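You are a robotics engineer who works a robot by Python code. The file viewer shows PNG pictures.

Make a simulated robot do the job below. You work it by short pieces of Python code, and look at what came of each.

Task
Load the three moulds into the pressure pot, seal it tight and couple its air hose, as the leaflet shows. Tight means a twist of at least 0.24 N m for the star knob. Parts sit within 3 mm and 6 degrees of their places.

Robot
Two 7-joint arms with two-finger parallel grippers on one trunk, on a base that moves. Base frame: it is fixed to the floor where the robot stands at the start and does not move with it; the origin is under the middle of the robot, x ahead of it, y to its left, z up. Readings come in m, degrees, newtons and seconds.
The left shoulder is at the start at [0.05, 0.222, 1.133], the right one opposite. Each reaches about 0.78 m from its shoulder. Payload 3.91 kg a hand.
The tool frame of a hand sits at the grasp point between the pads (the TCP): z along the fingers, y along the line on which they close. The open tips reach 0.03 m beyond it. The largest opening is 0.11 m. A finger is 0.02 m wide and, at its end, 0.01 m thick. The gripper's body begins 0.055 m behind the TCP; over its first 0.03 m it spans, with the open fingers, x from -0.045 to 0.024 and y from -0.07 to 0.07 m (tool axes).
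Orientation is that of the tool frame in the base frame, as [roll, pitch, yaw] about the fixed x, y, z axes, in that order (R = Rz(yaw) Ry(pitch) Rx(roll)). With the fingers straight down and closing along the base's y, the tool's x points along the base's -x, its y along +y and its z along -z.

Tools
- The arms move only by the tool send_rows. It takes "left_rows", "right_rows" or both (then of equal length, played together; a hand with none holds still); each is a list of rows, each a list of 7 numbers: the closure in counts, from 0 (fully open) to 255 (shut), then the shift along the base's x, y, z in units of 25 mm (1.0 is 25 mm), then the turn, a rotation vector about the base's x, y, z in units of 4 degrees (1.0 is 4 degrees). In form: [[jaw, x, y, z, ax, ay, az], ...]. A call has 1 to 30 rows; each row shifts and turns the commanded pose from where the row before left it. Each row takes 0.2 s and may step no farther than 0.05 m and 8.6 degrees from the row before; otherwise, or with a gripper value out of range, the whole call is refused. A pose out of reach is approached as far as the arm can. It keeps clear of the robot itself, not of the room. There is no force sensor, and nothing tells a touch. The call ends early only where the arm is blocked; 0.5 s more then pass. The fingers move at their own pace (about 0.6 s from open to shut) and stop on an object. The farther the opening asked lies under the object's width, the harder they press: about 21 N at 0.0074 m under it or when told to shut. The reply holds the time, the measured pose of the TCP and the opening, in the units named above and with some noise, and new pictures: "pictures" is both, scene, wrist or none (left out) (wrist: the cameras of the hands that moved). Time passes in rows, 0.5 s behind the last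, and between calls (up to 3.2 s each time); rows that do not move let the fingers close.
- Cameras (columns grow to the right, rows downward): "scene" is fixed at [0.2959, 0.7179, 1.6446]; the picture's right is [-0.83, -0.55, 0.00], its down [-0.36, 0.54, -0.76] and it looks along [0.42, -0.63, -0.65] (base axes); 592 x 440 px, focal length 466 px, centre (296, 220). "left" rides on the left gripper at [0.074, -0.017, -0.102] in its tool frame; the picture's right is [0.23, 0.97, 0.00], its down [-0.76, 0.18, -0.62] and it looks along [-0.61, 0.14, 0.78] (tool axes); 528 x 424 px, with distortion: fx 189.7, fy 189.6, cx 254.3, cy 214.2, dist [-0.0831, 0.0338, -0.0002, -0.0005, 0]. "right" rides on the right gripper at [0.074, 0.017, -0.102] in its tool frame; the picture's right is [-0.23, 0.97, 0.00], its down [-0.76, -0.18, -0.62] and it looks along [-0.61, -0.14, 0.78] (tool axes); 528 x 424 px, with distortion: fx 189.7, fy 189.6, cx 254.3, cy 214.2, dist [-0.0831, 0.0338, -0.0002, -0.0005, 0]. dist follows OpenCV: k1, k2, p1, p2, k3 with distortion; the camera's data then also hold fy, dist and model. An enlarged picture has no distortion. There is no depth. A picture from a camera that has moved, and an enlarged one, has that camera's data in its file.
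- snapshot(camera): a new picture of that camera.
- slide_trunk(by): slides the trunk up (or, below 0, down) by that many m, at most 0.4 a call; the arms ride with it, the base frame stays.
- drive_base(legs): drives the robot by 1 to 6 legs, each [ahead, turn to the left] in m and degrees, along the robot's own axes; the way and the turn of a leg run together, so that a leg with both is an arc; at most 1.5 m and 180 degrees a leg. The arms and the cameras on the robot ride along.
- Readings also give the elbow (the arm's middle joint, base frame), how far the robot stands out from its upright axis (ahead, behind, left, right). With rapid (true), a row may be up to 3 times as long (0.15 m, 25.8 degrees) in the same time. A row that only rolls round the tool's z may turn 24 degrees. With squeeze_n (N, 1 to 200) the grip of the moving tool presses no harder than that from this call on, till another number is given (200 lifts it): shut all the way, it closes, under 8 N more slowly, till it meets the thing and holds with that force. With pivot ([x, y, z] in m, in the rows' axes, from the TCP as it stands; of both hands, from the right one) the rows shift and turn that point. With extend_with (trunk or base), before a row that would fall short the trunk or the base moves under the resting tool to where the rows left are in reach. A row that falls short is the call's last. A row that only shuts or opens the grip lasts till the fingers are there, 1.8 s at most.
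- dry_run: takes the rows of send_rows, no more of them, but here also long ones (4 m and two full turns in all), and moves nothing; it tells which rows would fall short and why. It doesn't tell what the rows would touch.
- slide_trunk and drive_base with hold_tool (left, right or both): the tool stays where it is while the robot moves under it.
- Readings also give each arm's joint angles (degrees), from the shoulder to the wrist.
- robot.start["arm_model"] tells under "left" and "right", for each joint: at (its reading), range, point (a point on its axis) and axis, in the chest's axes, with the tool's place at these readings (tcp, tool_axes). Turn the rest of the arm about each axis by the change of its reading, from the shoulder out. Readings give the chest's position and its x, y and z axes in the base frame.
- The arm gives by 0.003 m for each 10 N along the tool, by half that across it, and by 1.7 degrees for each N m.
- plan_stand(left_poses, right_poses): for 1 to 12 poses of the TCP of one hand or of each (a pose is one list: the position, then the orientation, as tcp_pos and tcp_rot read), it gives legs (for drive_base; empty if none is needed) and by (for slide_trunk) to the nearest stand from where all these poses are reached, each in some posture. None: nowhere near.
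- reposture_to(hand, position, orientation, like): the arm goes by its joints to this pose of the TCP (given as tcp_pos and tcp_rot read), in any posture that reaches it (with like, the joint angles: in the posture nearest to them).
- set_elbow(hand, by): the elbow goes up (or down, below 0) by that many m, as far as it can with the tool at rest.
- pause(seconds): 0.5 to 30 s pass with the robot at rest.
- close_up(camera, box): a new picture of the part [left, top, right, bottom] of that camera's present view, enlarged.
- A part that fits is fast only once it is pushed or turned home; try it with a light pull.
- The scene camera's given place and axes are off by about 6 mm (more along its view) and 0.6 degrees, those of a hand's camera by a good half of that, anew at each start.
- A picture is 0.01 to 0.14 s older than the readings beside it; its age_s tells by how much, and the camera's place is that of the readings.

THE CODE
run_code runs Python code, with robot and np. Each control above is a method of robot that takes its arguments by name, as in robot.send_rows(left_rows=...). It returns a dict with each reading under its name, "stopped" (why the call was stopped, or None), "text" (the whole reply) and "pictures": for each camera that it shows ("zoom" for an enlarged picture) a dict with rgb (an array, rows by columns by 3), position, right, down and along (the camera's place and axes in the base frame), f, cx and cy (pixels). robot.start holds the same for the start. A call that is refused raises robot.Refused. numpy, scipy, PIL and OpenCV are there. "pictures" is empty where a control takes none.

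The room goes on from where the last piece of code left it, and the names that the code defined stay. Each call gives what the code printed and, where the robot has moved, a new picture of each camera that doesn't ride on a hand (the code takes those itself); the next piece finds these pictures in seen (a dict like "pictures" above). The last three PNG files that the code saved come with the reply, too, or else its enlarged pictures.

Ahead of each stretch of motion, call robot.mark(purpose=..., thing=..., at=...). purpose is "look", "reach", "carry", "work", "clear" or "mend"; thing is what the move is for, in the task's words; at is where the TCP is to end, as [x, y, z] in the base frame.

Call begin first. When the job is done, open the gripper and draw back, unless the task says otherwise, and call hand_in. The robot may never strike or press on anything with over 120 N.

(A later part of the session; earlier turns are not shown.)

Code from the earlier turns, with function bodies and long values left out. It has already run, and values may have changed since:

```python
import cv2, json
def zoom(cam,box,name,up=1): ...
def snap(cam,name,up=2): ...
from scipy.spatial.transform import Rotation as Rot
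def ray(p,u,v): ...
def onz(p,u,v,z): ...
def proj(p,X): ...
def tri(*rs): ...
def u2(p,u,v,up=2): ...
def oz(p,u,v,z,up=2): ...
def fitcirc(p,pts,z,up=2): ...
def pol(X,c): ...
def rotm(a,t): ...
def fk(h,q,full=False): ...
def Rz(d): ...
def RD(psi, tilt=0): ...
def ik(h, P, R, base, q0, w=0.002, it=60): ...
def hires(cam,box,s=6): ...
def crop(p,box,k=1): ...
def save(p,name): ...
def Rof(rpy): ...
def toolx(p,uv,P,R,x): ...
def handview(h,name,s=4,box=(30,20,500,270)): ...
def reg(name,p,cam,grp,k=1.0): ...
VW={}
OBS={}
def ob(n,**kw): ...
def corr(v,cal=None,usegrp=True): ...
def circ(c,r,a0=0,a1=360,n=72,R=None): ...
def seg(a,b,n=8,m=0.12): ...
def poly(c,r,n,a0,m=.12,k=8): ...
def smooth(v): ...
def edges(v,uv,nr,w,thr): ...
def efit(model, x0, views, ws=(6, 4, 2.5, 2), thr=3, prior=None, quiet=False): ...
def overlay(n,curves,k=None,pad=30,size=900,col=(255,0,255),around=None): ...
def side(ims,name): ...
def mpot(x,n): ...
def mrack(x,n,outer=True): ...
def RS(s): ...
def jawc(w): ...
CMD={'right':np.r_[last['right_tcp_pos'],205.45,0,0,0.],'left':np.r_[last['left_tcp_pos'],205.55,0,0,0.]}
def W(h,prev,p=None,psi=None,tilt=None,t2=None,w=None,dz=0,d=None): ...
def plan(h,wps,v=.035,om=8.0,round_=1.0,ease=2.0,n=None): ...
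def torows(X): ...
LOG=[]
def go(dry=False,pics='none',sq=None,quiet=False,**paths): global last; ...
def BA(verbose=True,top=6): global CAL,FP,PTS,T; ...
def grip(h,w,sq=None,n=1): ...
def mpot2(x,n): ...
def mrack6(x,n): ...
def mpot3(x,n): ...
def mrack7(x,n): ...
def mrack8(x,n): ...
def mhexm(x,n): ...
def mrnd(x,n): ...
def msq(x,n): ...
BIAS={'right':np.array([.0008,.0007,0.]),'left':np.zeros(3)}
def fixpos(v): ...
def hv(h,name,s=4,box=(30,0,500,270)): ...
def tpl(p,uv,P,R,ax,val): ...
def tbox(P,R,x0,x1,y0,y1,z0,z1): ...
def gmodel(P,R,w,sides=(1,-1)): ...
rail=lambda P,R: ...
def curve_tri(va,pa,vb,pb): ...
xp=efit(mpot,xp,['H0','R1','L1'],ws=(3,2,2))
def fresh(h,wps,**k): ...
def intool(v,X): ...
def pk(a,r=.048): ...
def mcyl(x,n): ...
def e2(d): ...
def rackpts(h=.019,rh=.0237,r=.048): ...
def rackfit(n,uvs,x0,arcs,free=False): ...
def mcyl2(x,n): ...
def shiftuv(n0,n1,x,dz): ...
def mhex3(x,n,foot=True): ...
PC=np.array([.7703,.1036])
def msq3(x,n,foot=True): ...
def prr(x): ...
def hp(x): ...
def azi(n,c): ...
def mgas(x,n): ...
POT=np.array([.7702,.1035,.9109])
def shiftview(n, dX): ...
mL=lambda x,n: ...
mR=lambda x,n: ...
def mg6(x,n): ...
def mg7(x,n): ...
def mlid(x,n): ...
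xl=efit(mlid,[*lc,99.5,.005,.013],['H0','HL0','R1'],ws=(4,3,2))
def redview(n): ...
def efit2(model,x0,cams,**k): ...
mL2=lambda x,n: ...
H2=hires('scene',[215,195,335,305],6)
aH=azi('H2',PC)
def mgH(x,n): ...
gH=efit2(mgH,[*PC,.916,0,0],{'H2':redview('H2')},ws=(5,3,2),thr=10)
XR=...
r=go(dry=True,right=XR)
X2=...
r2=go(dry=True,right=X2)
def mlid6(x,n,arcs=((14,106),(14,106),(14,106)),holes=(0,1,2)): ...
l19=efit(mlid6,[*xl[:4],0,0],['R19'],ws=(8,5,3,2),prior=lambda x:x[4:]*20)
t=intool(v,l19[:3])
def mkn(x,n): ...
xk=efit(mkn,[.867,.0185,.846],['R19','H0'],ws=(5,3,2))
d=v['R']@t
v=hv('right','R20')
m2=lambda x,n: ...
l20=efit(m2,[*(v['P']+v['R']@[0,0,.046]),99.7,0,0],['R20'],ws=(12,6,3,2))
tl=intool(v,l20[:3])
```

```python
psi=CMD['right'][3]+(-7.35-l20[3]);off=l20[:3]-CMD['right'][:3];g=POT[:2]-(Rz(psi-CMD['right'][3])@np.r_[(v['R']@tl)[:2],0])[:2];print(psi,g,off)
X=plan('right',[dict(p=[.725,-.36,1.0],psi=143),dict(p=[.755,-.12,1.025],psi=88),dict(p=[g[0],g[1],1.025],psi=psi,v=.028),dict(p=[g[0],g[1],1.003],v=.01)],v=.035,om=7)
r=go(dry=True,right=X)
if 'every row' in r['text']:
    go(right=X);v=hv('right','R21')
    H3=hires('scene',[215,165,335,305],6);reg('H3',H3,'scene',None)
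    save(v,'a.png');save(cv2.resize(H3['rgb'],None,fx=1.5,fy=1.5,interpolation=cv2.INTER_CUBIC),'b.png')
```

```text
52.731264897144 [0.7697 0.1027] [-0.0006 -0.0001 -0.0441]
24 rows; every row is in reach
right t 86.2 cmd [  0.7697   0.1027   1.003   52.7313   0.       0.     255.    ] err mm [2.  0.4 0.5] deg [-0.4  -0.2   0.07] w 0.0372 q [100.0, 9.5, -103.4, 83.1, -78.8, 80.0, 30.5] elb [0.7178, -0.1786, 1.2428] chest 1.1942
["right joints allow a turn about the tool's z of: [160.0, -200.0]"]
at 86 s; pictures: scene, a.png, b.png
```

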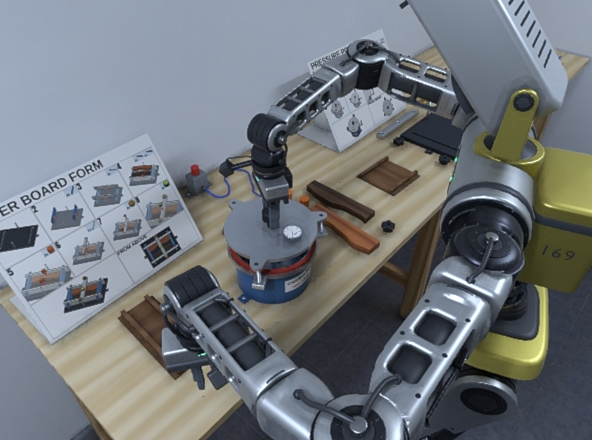

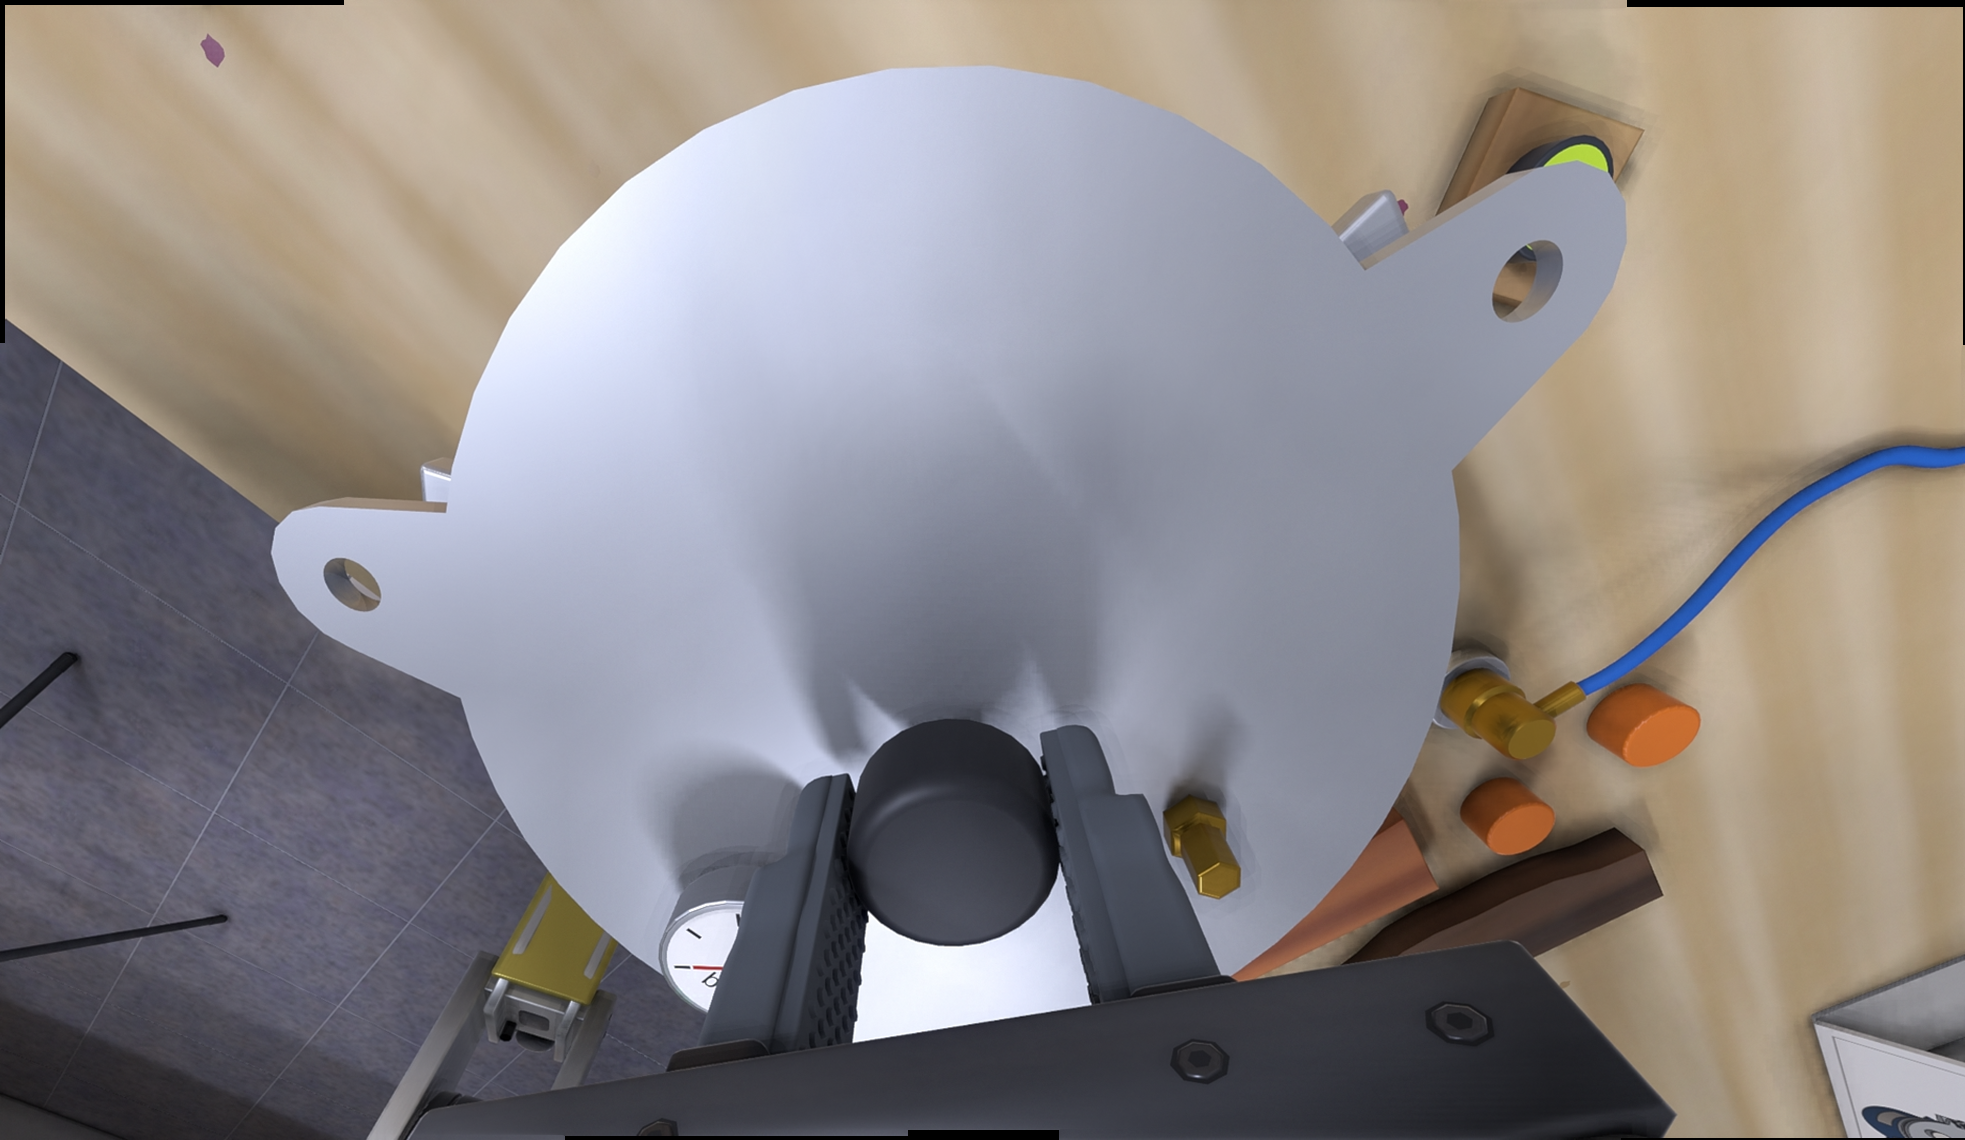

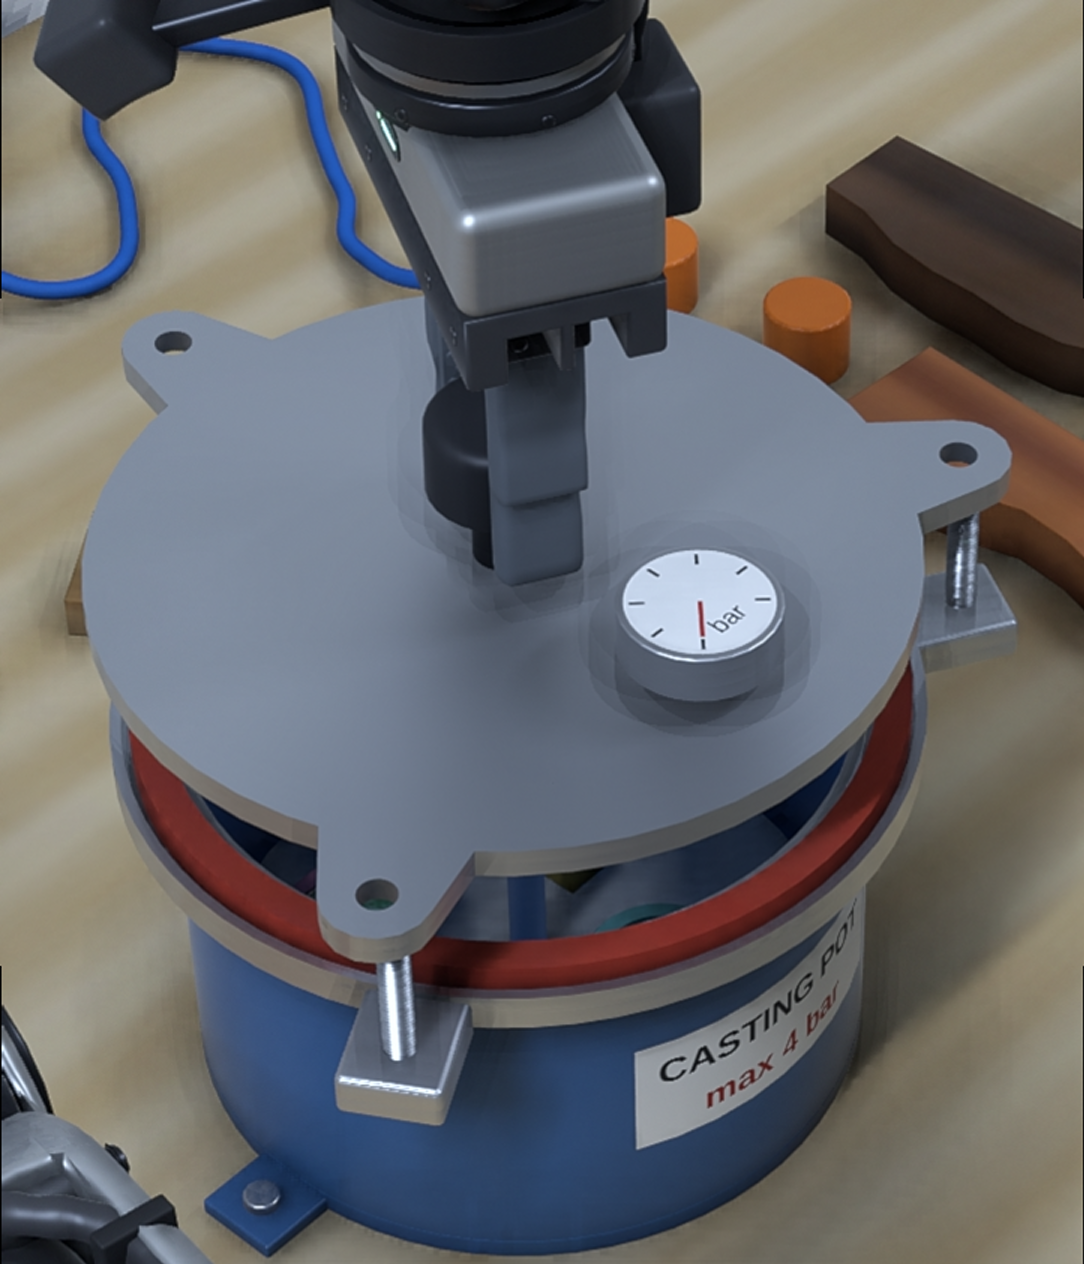

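```python
reg('H3b',H3,'scene',None,1.5)
for n,uv in dict(t_speck1=(212,50),coup=(1527,738),or2=(1513,826),w2e=(1645,851),w2f=(1663,895),w1f=(1439,888),t_tan2=(1566,985)).items(): ob(n,R21=uv)
OBS['t_tan2'].pop('R21')
ob('m21a',R21=(1527,281),H3b=(173,343));ob('m21b',R21=(352,585),H3b=(377,894))
ob('s3',L12=(986,100),R15=(1060,516));ob('s1',L12=(1325,1039),R15=(523,833));ob('s2',R15=(581,379));ob('t_blue',L12=(1393,318));ob('t_tan1',L12=(975,32));ob('bolt1',L12=(1380,1000));ob('inlet',R15=(301,623));ob('coup',R15=(138,689));ob('t_speck3',R15=(339,755));ob('w1a',R15=(172,3));ob('w1b',R15=(277,47));ob('w1e',R15=(102,580));ob('w1f',R15=(15,554))
OBS['or1'].pop('R1');OBS['rib'].pop('R1')
BA(top=5)
xp=efit(mpot,xp,['H0','R1','L1'],ws=(3,2,2));POT=xp[:3].copy()
cs=np.mean([PTS[k] for k in('s1','s2','s3')],0);print(cs,[pol(PTS[k],cs[:2]) for k in('s1','s3','s2')])
def m3(x,n):
    if n[0]=='R': return mlid6(x,n,arcs=((14,106),(14,50),(70,106)),holes=(0,1))
    return mlid6(x,n,arcs=((14,106),(14,106),(14,50)))
l21=efit(m3,[.7705,.1035,.959,-7.35,0,0],['R21','H3'],ws=(12,6,3,2))
lH=efit(m3,l21,['H3'],ws=(3,2),prior=lambda x:np.r_[(x[2]-l21[2])*1e5,(x[4:]-l21[4:])*50]);lR=efit(m3,l21,['R21'],ws=(3,2))
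Rm=Rot.from_rotvec(np.radians([l21[4],l21[5],0])).as_matrix()
for k,n in enumerate(('s1','s3','s2')): print(n,(PTS[n]-(l21[:3]+Rm@(.119*e2(l21[3]+120*k)-[0,0,.008])))*1e3)
side([overlay('H3',m3(l21,'H'),size=900),overlay('R21',m3(l21,'R'),size=1000)],'a.png')
```

```text
T 0.7988 +- 0.0011 rms 0.56 finger [0.0095 0.0305 0.0007]
scene [ 1.9 -0.9  6.5] [-0.35 -0.11 -0.29] sd [1.1 1.4 1.3] [0.06 0.05 0.06]
left [-2.8  0.5 -2.3] [-0.22  0.59 -0.21] sd [0.3 0.7 0.9] [0.07 0.06 0.06]
right [-3.2  0.2 -4.6] [ 0.48  0.3  -0.15] sd [0.2 0.6 0.9] [0.06 0.05 0.05]
L0 [-0.2 -0.1  0.1] [-0.   -0.07 -0.02]
L1 [ 0.  -0.   0.4] [-0.01  0.06 -0.02]
L12 [-0.3 -0.1 -0.6] [ 0.03 -0.02  0.06]
L2 [0.1 0.  0. ] [-0.03  0.05 -0.02]
R0 [ 0.1 -0.1  0.1] [ 0.03 -0.    0.01]
R1 [ 0.   0.1 -0.4] [-0.04  0.04 -0.04]
R15 [-0.4  0.1  0.3] [-0.   -0.01 -0.02]
R19 [ 0.1  0.9 -0.2] [-0.06  0.01 -0.02]
R2 [-0.4 -0.6  0.3] [ 0.05 -0.05  0.  ]
R21 [ 0.5  0.1 -0.6] [0.02 0.02 0.04]
R3 [ 0.2 -0.5 -0.1] [ 0.02  0.   -0.02]
R4 [-0.4  0.1 -0.1] [ 0.03  0.   -0.01]
R7 [-0.1 -0.1  0.5] [-0.01 -0.04  0.04]
(4.4, 'or2', 'Zcoup', array([ 3. , 17.9]))
(3.0, 'w1b', 'R1', array([-2.5, -2.5]))
(2.4, 'rsq3', 'Zrack', array([-6.5, -3. ]))
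(2.3, 'bolt2', 'R1', array([0.3, 2.7]))
(2.1, 'hexm', 'R1', array([ 2.4, -0.8]))
fit [0.7698 0.1039 0.9104 0.0848 0.088  0.1001 0.103 ] med 0.31 n 818
[0.7695 0.1042 0.944 ] [(0.119, -7.4), (0.1191, 112.7), (0.1188, -127.4)]
fit [ 0.7722  0.1041  0.9585 -7.5721  0.2055 -0.6391] med 0.34 n 375
fit [ 0.7722  0.1042  0.9585 -7.5912  0.2106 -0.6401] med 0.19 n 210
fit [ 0.7722  0.1041  0.9586 -7.5507  0.0915 -0.5056] med 0.46 n 168
s1 [-2.7393  0.283  -7.8825]
s3 [-3.3466 -0.1685 -6.5248]
s2 [-2.3919 -0.1419 -4.9305]
at 86 s; pictures: a.png
```

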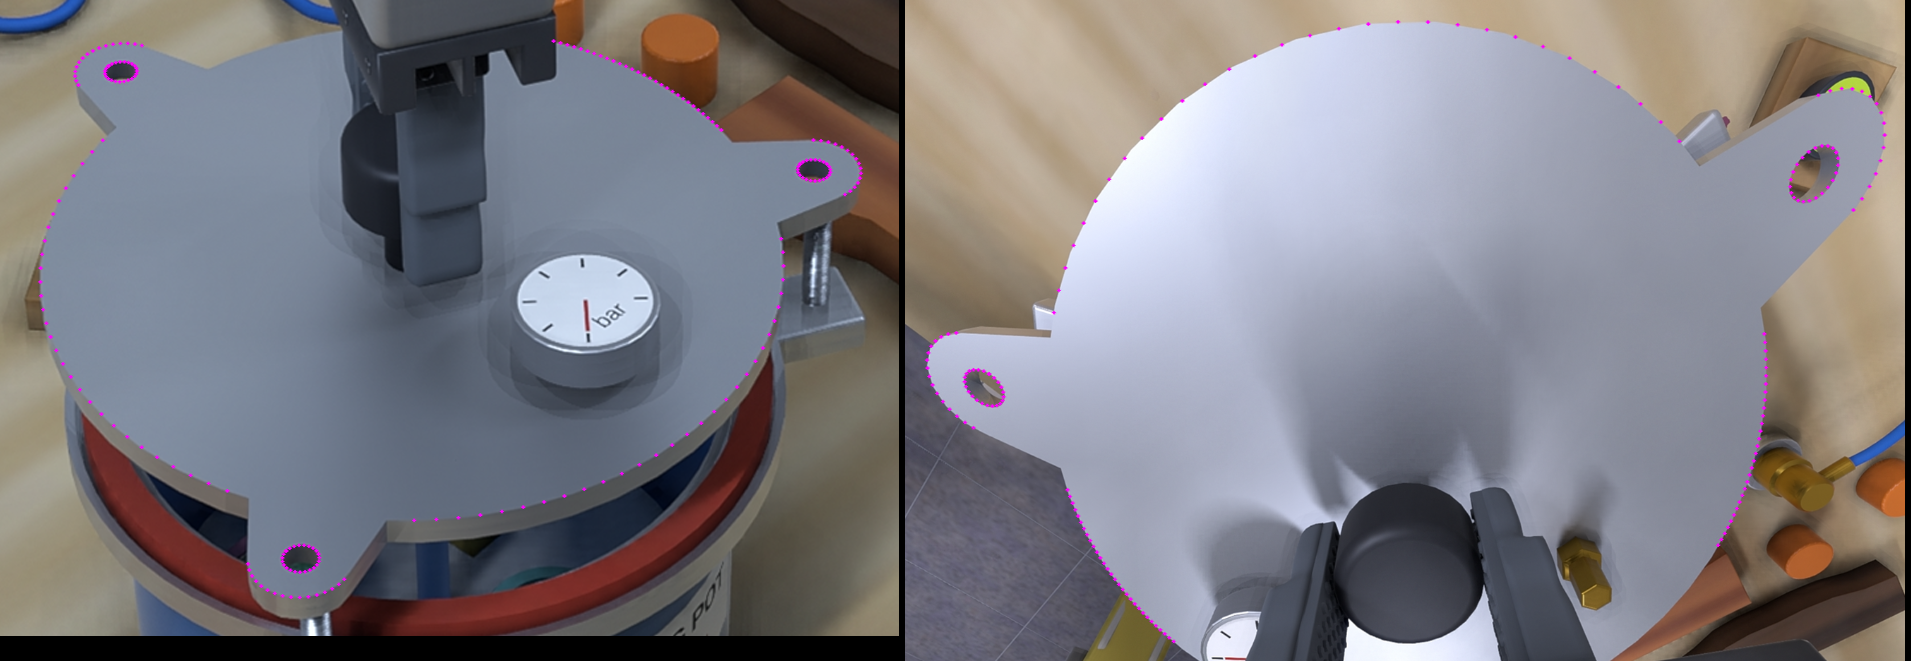

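```python
go(right=plan('right',[dict(d=[-.0023,.0001,-.003],psi=CMD['right'][3]+.2,tilt=.44,t2=.29,v=.003),dict(dz=-.0075,v=.003)],ease=1,round_=.3))
v=hv('right','R22');H4=hires('scene',[215,190,335,305],6);reg('H4',H4,'scene',None)
l22=efit(m3,[.7697,.1041,.948,-7.4,0,0],['H4'],ws=(6,3,2),prior=lambda x:np.r_[(x[2]-.948)*3e3,x[4:]*10])
l22r=efit(m3,[*(v['P']+v['R']@tl),-7.4,0,0],['R22'],ws=(8,4,2));print(intool(v,l22r[:3]),intool(VW['R21'],lR[:3]))
save(v,'a.png');save(cv2.resize(H4['rgb'],None,fx=1.5,fy=1.5,interpolation=cv2.INTER_CUBIC),'b.png')
```

```text
right t 87.7 cmd [  0.7674   0.1028   0.9925  52.9313   0.44     0.29   255.    ] err mm [0.8 0.1 0.4] deg [ 0.06 -0.16  0.27] w 0.0372 q [98.9, 9.4, -103.9, 83.4, -79.3, 79.0, 30.6] elb [0.7151, -0.1744, 1.235] chest 1.1942
["right joints allow a turn about the tool's z of: [160.0, -200.0]"]
fit [ 0.7686  0.1042  0.9479 -7.3885 -0.7579  0.867 ] med 0.17 n 211
fit [ 0.7677  0.1035  0.9477 -7.3565 -0.929   0.8559] med 0.43 n 170
[ 0.0007 -0.0003  0.0451] [ 0.0018 -0.0005  0.0453]
at 88 s; pictures: scene, a.png, b.png
```

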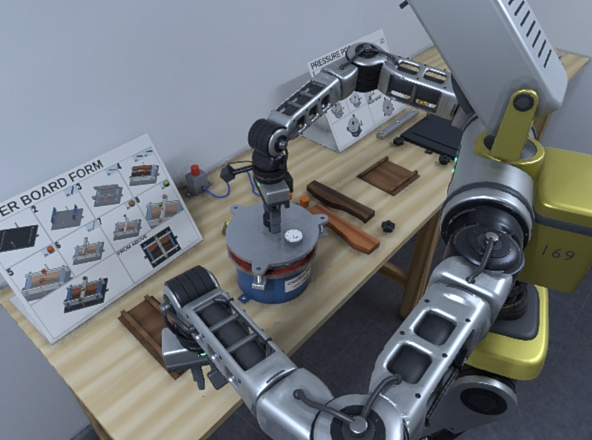

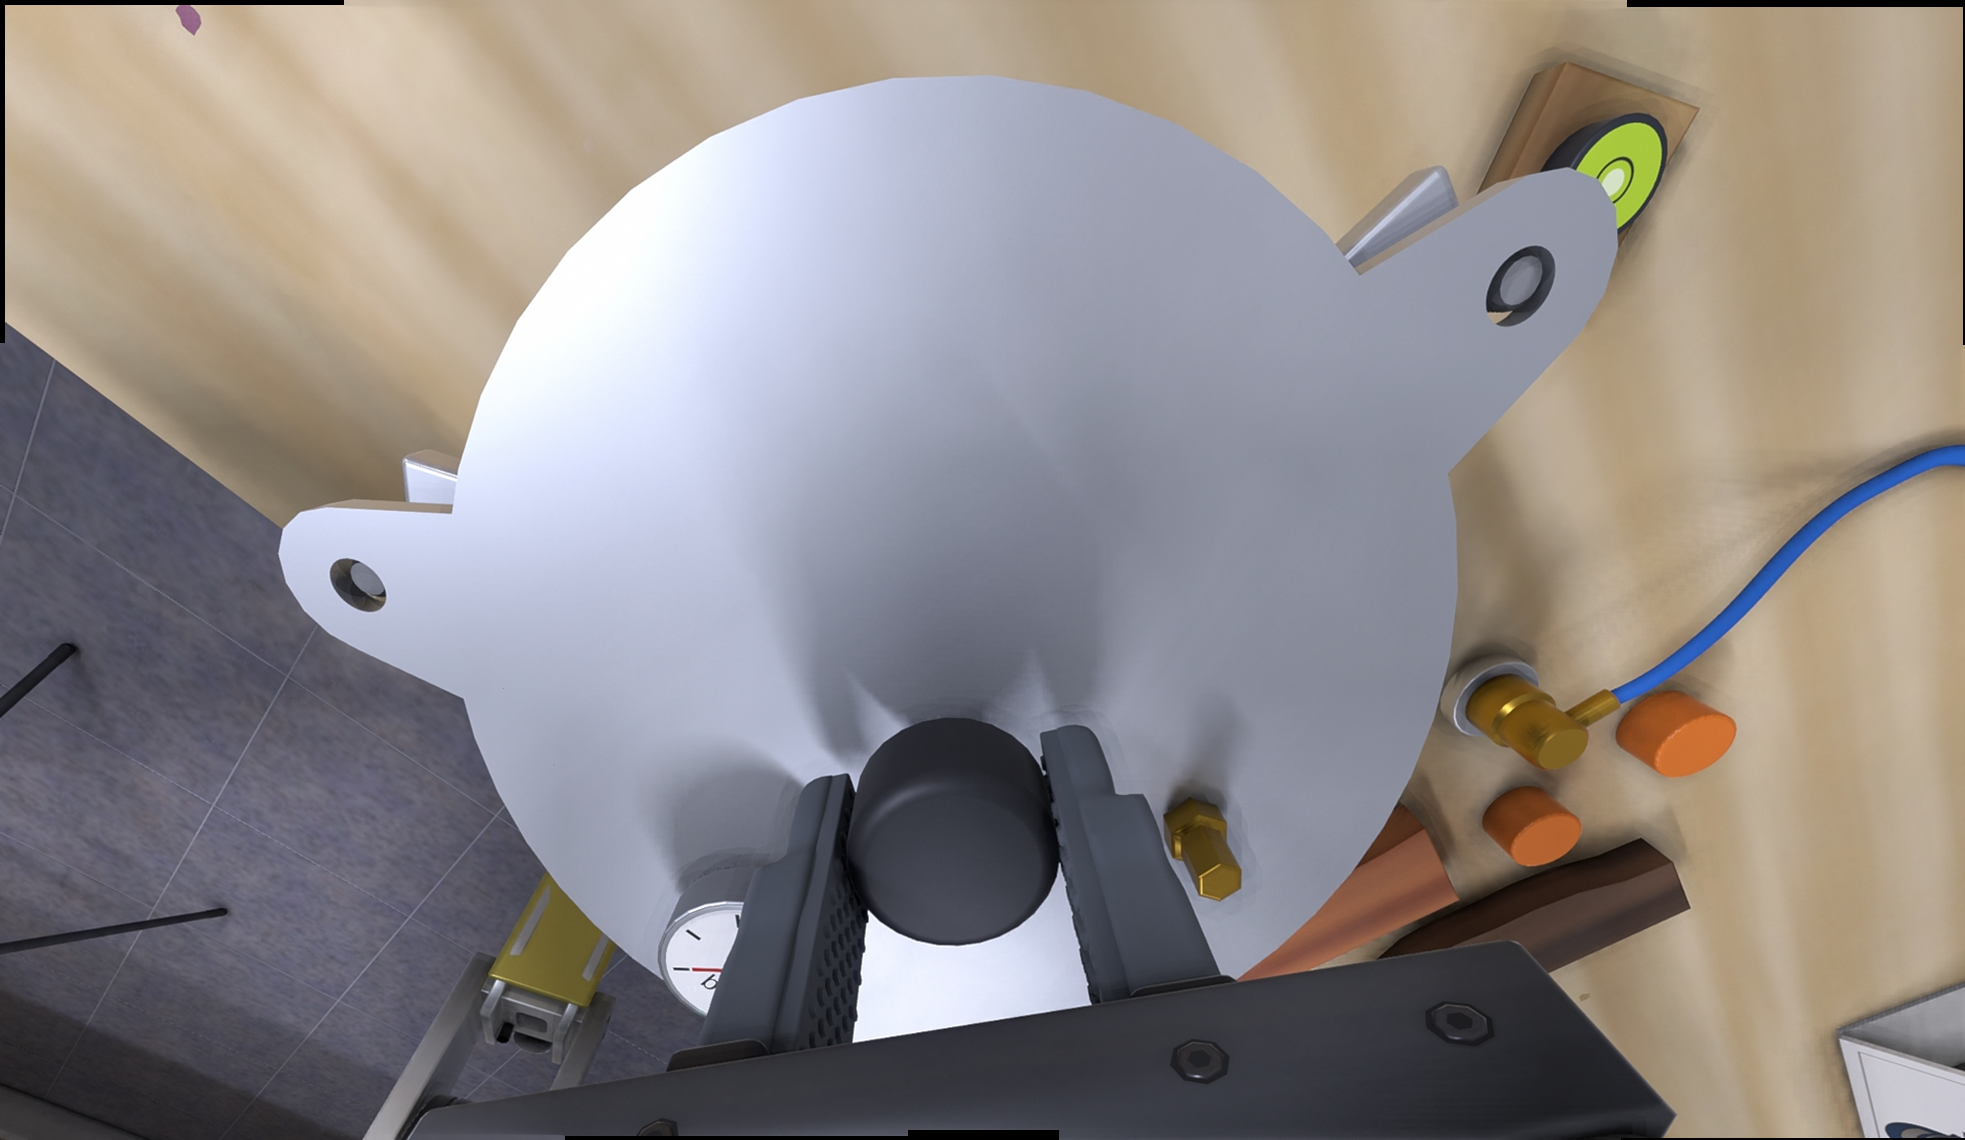

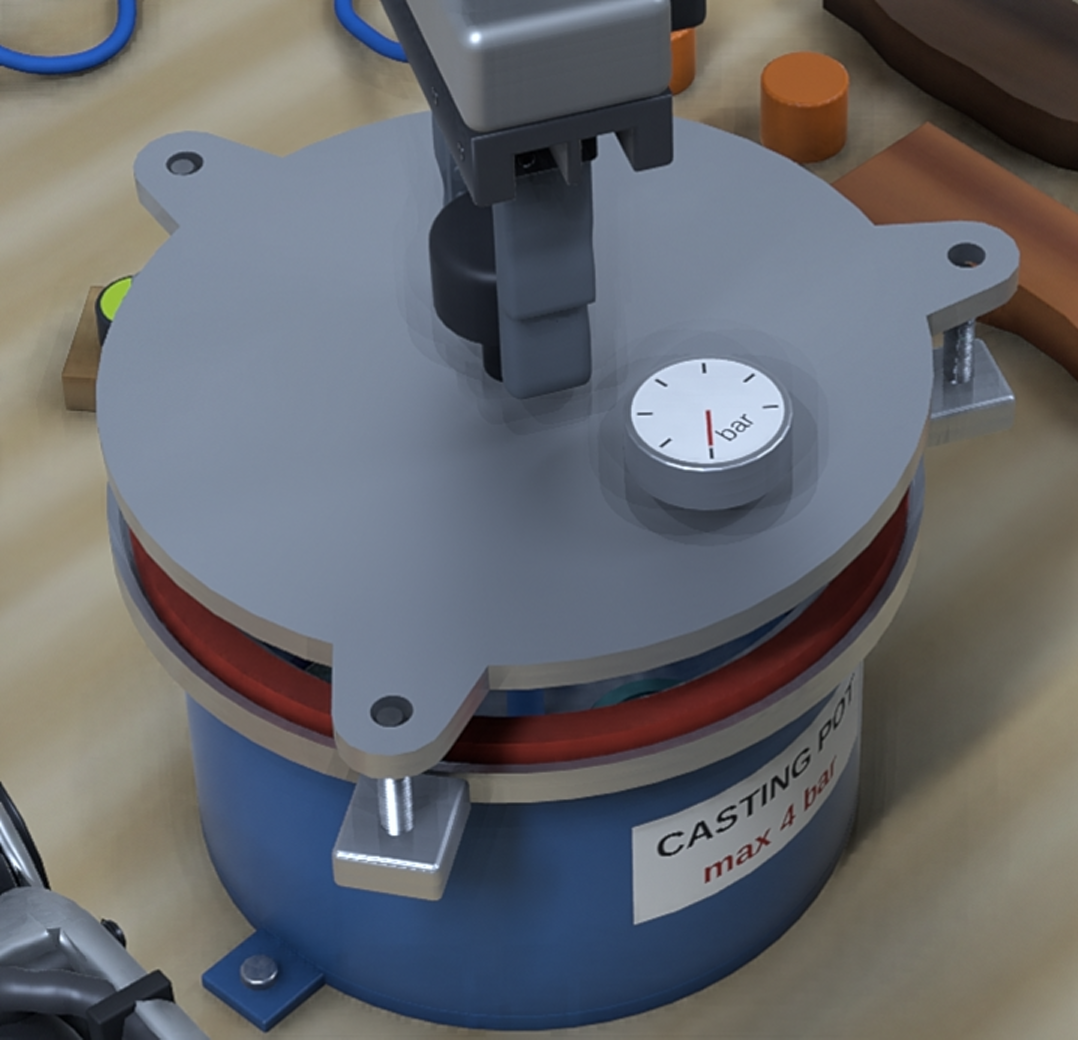

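```python
go(right=plan('right',[dict(d=[.0006,-.0004,0],tilt=-.3,t2=.1,v=.001),dict(dz=-.006,v=.003)],ease=1,round_=.3))
v=hv('right','R23');H5=hires('scene',[215,190,335,305],6);reg('H5',H5,'scene',None)
l23=efit(m3,[.7697,.1041,.942,-7.4,0,0],['H5'],ws=(6,3,2),prior=lambda x:np.r_[(x[2]-.942)*3e3,x[4:]*5])
l23r=efit(m3,[*(v['P']+v['R']@tl),-7.4,0,0],['R23'],ws=(10,6,4,2));print(intool(v,l23r[:3]))
save(cv2.resize(H5['rgb'],None,fx=1.5,fy=1.5,interpolation=cv2.INTER_CUBIC),'b.png')
```

```text
right t 88.9 cmd [  0.768    0.1024   0.9865  52.9313  -0.3      0.1    255.    ] err mm [0.2 0.2 0.5] deg [-0.32  0.24  0.17] w 0.0372 q [98.4, 9.7, -104.4, 83.8, -80.2, 78.1, 30.9] elb [0.7221, -0.1735, 1.2312] chest 1.1942
["right joints allow a turn about the tool's z of: [160.0, -200.0]"]
fit [ 0.7696  0.1036  0.9419 -7.3519 -0.3675  0.2819] med 0.31 n 208
fit [ 0.7687  0.1037  0.9414 -7.2707 -0.5584  0.4992] med 0.37 n 165
[ 0.0014 -0.0001  0.0454]
at 89 s; pictures: scene, b.png
```

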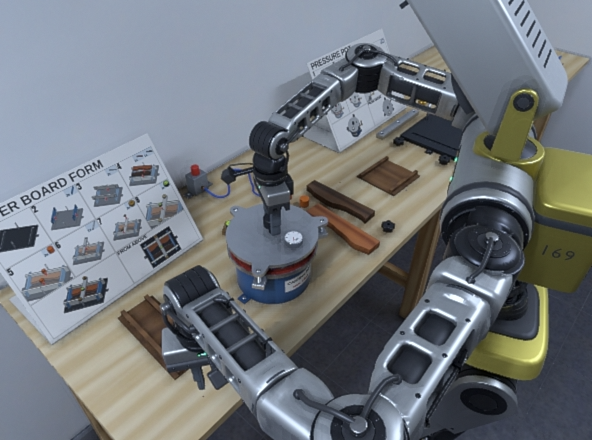

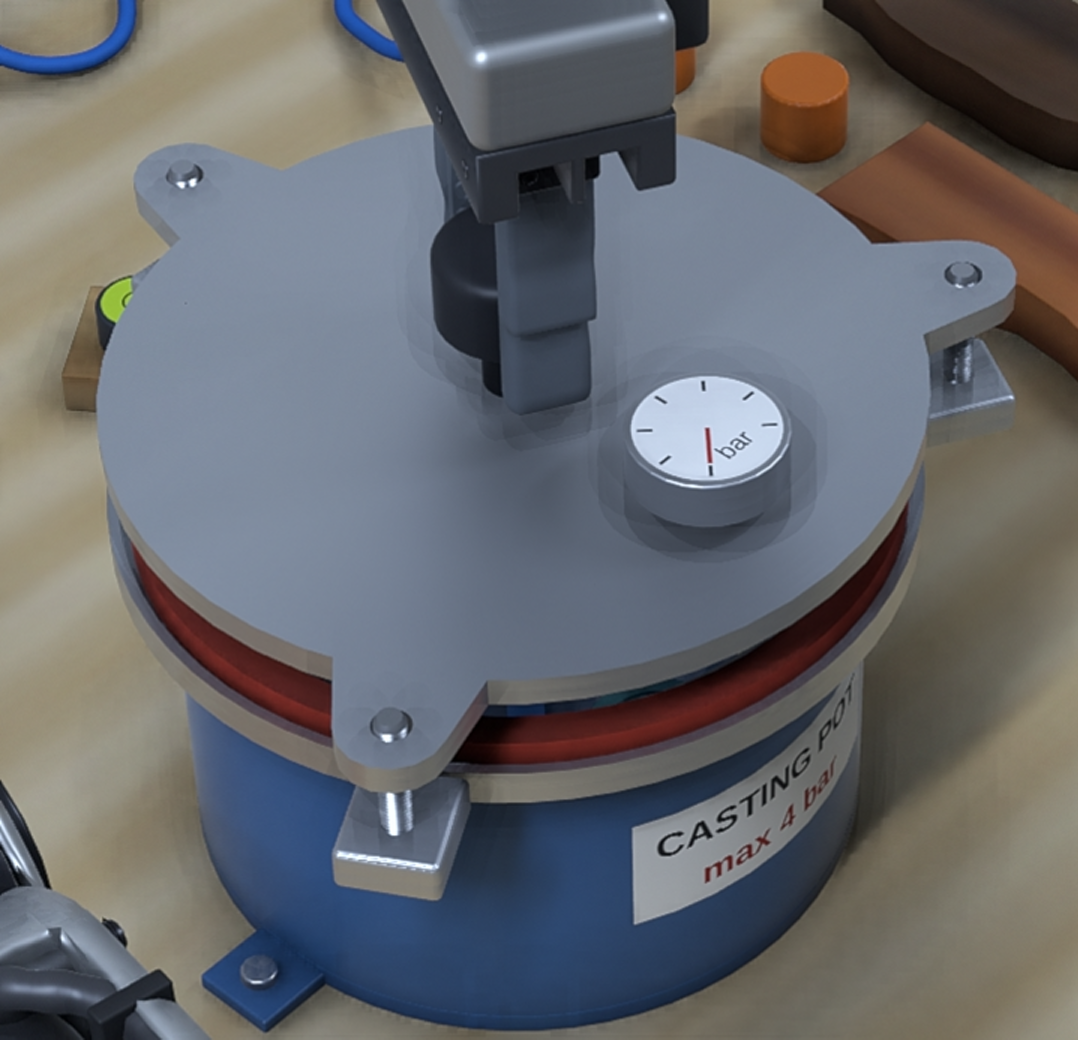

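```python
go(right=plan('right',[dict(d=[0,.0003,-.013],tilt=-.6,t2=0,v=.006),dict(dz=-.006,v=.003)],ease=1))
v=hv('right','R24');H6=hires('scene',[215,190,335,305],6);reg('H6',H6,'scene',None)
l24=efit(m3,[.7697,.1041,.924,-7.4,0,0],['H6'],ws=(6,3,2),prior=lambda x:np.r_[(x[:2]-[.7696,.104])*3e3])
l24r=efit(m3,[*(v['P']+v['R']@tl),-7.4,0,0],['R24'],ws=(10,6,4,2));print(intool(v,l24r[:3]))
save(cv2.resize(H6['rgb'],None,fx=1.5,fy=1.5,interpolation=cv2.INTER_CUBIC),'a.png')
def rect(n,c,half=.026,px=520,gain=2.2):
    cam=corr(VW[n]) if isinstance(n,str) else n
    g=np.linspace(-half,half,px);X,Y=np.meshgrid(g,-g);P=np.stack([c[0]+X,c[1]+Y,np.full_like(X,c[2])],-1).reshape(-1,3)
    uv=proj(cam,P).astype(np.float32).reshape(px,px,2)
    return np.clip(cv2.remap(cam['rgb'],uv[...,0],uv[...,1],cv2.INTER_CUBIC).astype(float)*gain,0,255).astype(np.uint8)
side([rect('zr1',PTS['k1']),rect('Zlid',PTS['k2']),rect('R19',PTS['k3'])],'b.png')
side([crop(corr(VW['zs1']),[640,350,880,570],3)['rgb'],crop(corr(VW['Zlid']),[490,60,660,210],4.4)['rgb']],'c.png')
```

```text
right t 90.2 cmd [  0.768    0.1027   0.9675  52.9313  -0.6      0.     255.    ] err mm [ 0.8 -0.7  2.6] deg [-0.08  0.06  0.17] w 0.0372 q [96.7, 9.6, -105.5, 83.9, -82.0, 76.1, 31.3] elb [0.7197, -0.1758, 1.2213] chest 1.1943
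["right joints allow a turn about the tool's z of: [140.0, -200.0]"]
fit [ 0.7696  0.1039  0.9243 -7.3281 -0.0499 -0.0245] med 0.3 n 207
fit [ 0.7691  0.1037  0.9238 -7.3378 -0.2315  0.1876] med 0.42 n 158
[ 0.001  -0.0003  0.0452]
at 90 s; pictures: scene, a.png, b.png, c.png
```

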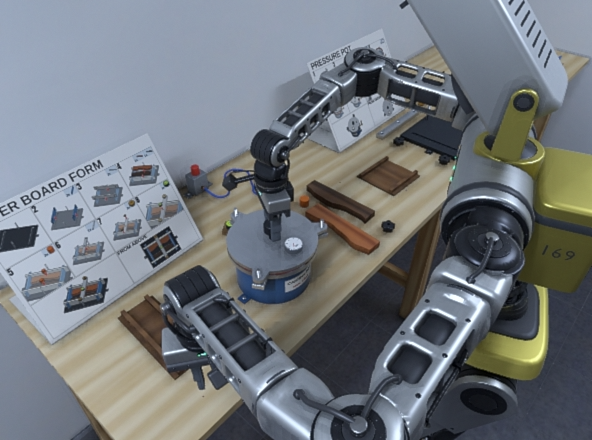

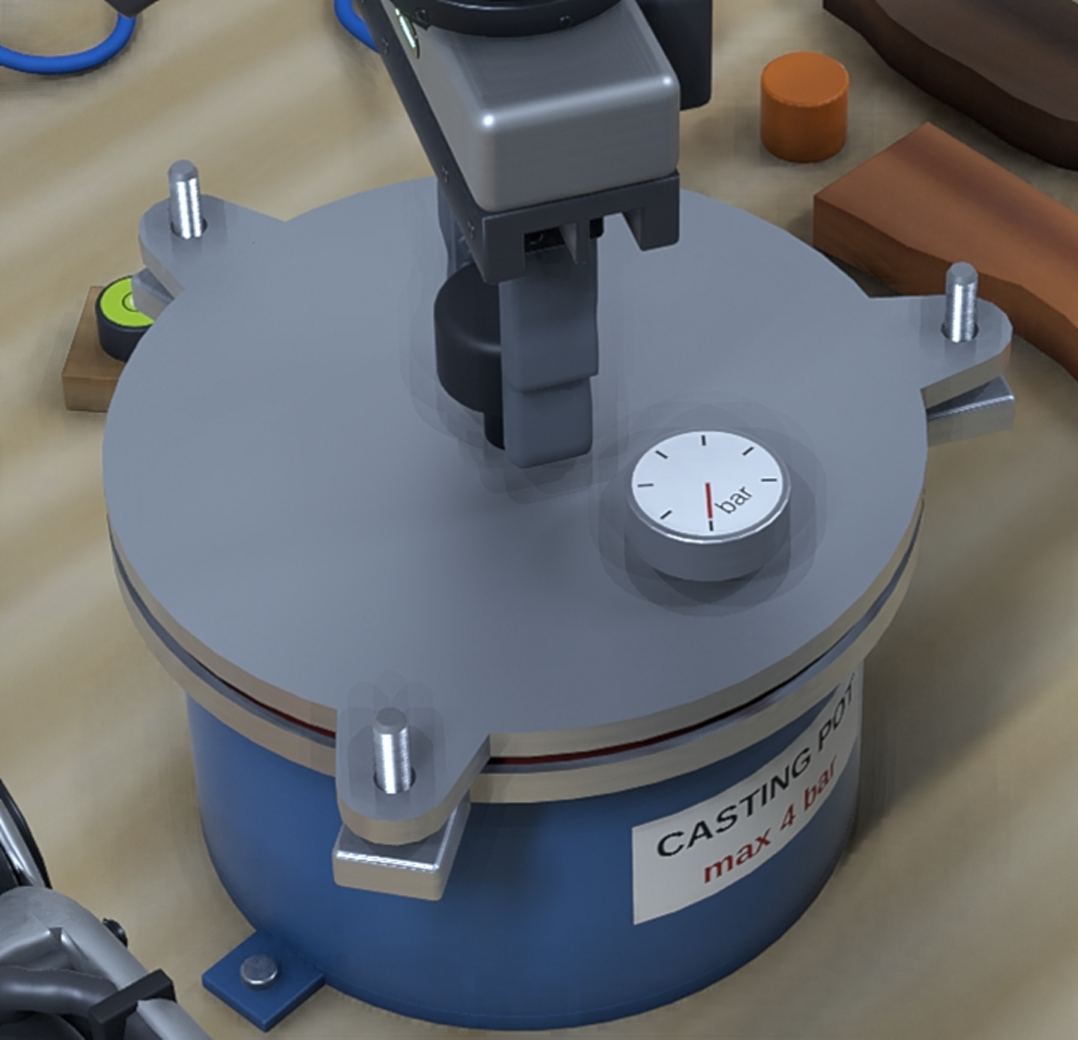

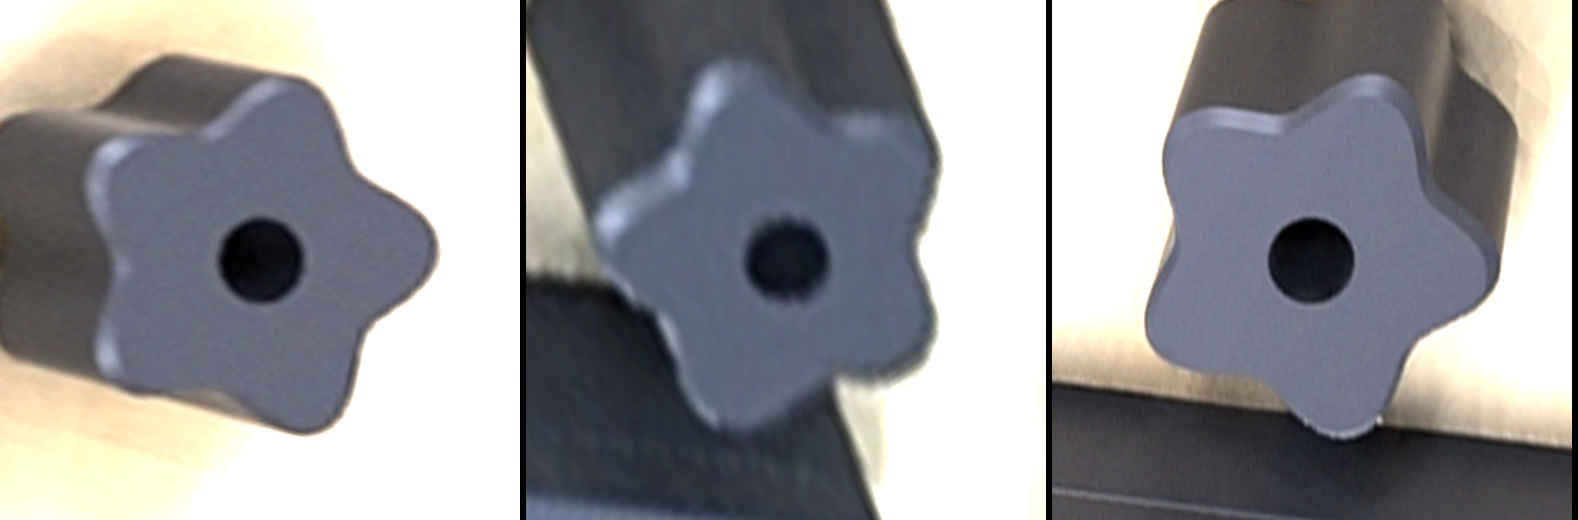

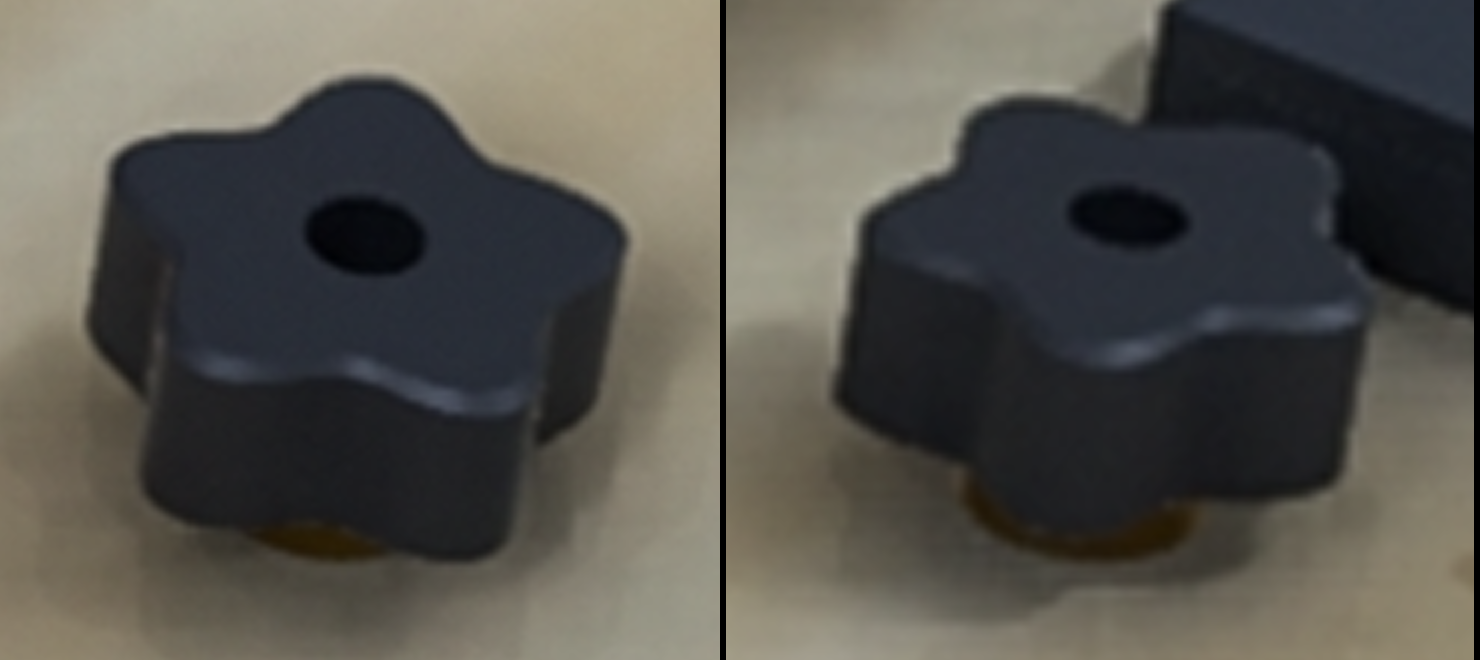

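```python
BIAS['right'][:]=np.mean([l[3] for l in LOG if l[0]=='right'][:-1],0);print(BIAS)
robot.mark(purpose='clear',thing='lid',at=[.768,.103,1.03])
grip('right',.052)
k=PTS['k2'];robot.mark(purpose='reach',thing='star knob',at=[k[0],k[1],.8415])
g=k-BIAS['right']
X=plan('right',[dict(dz=.055,tilt=0,v=.028),dict(p=[.77,-.05,1.03],psi=66),dict(p=[g[0],g[1]+.05,.97],psi=103),dict(p=[g[0],g[1],.93],psi=107),dict(p=[g[0],g[1],.885],v=.022)],v=.045)
r=go(dry=True,right=X)
def star(c,a0,R=np.eye(3),n=120,Rk=.0183,a_from=0,a_to=360):
    a=np.linspace(a_from,a_to,n);ph=np.radians((a-a0+36)%72-36)
    r=Rk*(1-.29*(np.abs(ph)/np.radians(36))**1.55*(1.22-.22*(np.abs(ph)/np.radians(36))**4))
    return np.stack([r*np.cos(np.radians(a)),r*np.sin(np.radians(a)),0*r],1)@R.T+np.array(c)
if 'every row' in r['text']:
    go(right=X);v=hv('right','R25',s=6,box=(190,110,350,260))
    kk=efit(lambda x,n:[circ(x[:3],.0042,n=30)],k,['R25'],ws=(14,8,4,2),prior=lambda x:(x[2]-.8212)*3e4,thr=2)
    t=intool(v,kk);print(t)
    side([overlay('R25',[circ(kk,.0042,n=30),star(kk,35)],size=900,pad=200),rect('R25',kk)],'a.png')
    H7=hires('scene',[215,190,335,305],6);reg('H7',H7,'scene',None)
    l25=efit(m3,l24,['H7'],ws=(4,3,2),prior=lambda x:np.r_[(x[:2]-[.7696,.104])*3e3])
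```

```text
{'right': array([0.0005, 0.    , 0.0011]), 'left': array([0., 0., 0.])}
right t 90.8 cmd [  0.768    0.1027   0.9675  52.9313  -0.6      0.     134.6733] err mm [1.  0.8 0. ] deg [-0.   -0.    0.17] w 0.0519 q [96.5, 9.5, -105.6, 83.8, -82.2, 75.9, 31.2] elb [0.7178, -0.1751, 1.2235] chest 1.1943
["right joints allow a turn about the tool's z of: [140.0, -200.0]"]
23 rows; every row is in reach
right t 95.9 cmd [  0.7693  -0.6107   0.885  107.       0.       0.     134.6733] err mm [-1.3  1.7  1.2] deg [-0.13 -0.25 -0.2 ] w 0.0519 q [84.6, 84.4, -113.7, 52.8, -71.9, 66.6, -130.0] elb [0.5294, -0.4887, 1.1847] chest 1.1959
["right joints allow a turn about the tool's z of: [300.0, -40.0]"]
fit [ 0.7691 -0.6132  0.8212] med 0.67 n 31
[-0.0032 -0.001   0.0648]
fit [ 0.7696  0.104   0.9243 -7.2977 -0.0169 -0.0331] med 0.29 n 206
at 96 s; pictures: scene, a.png
```

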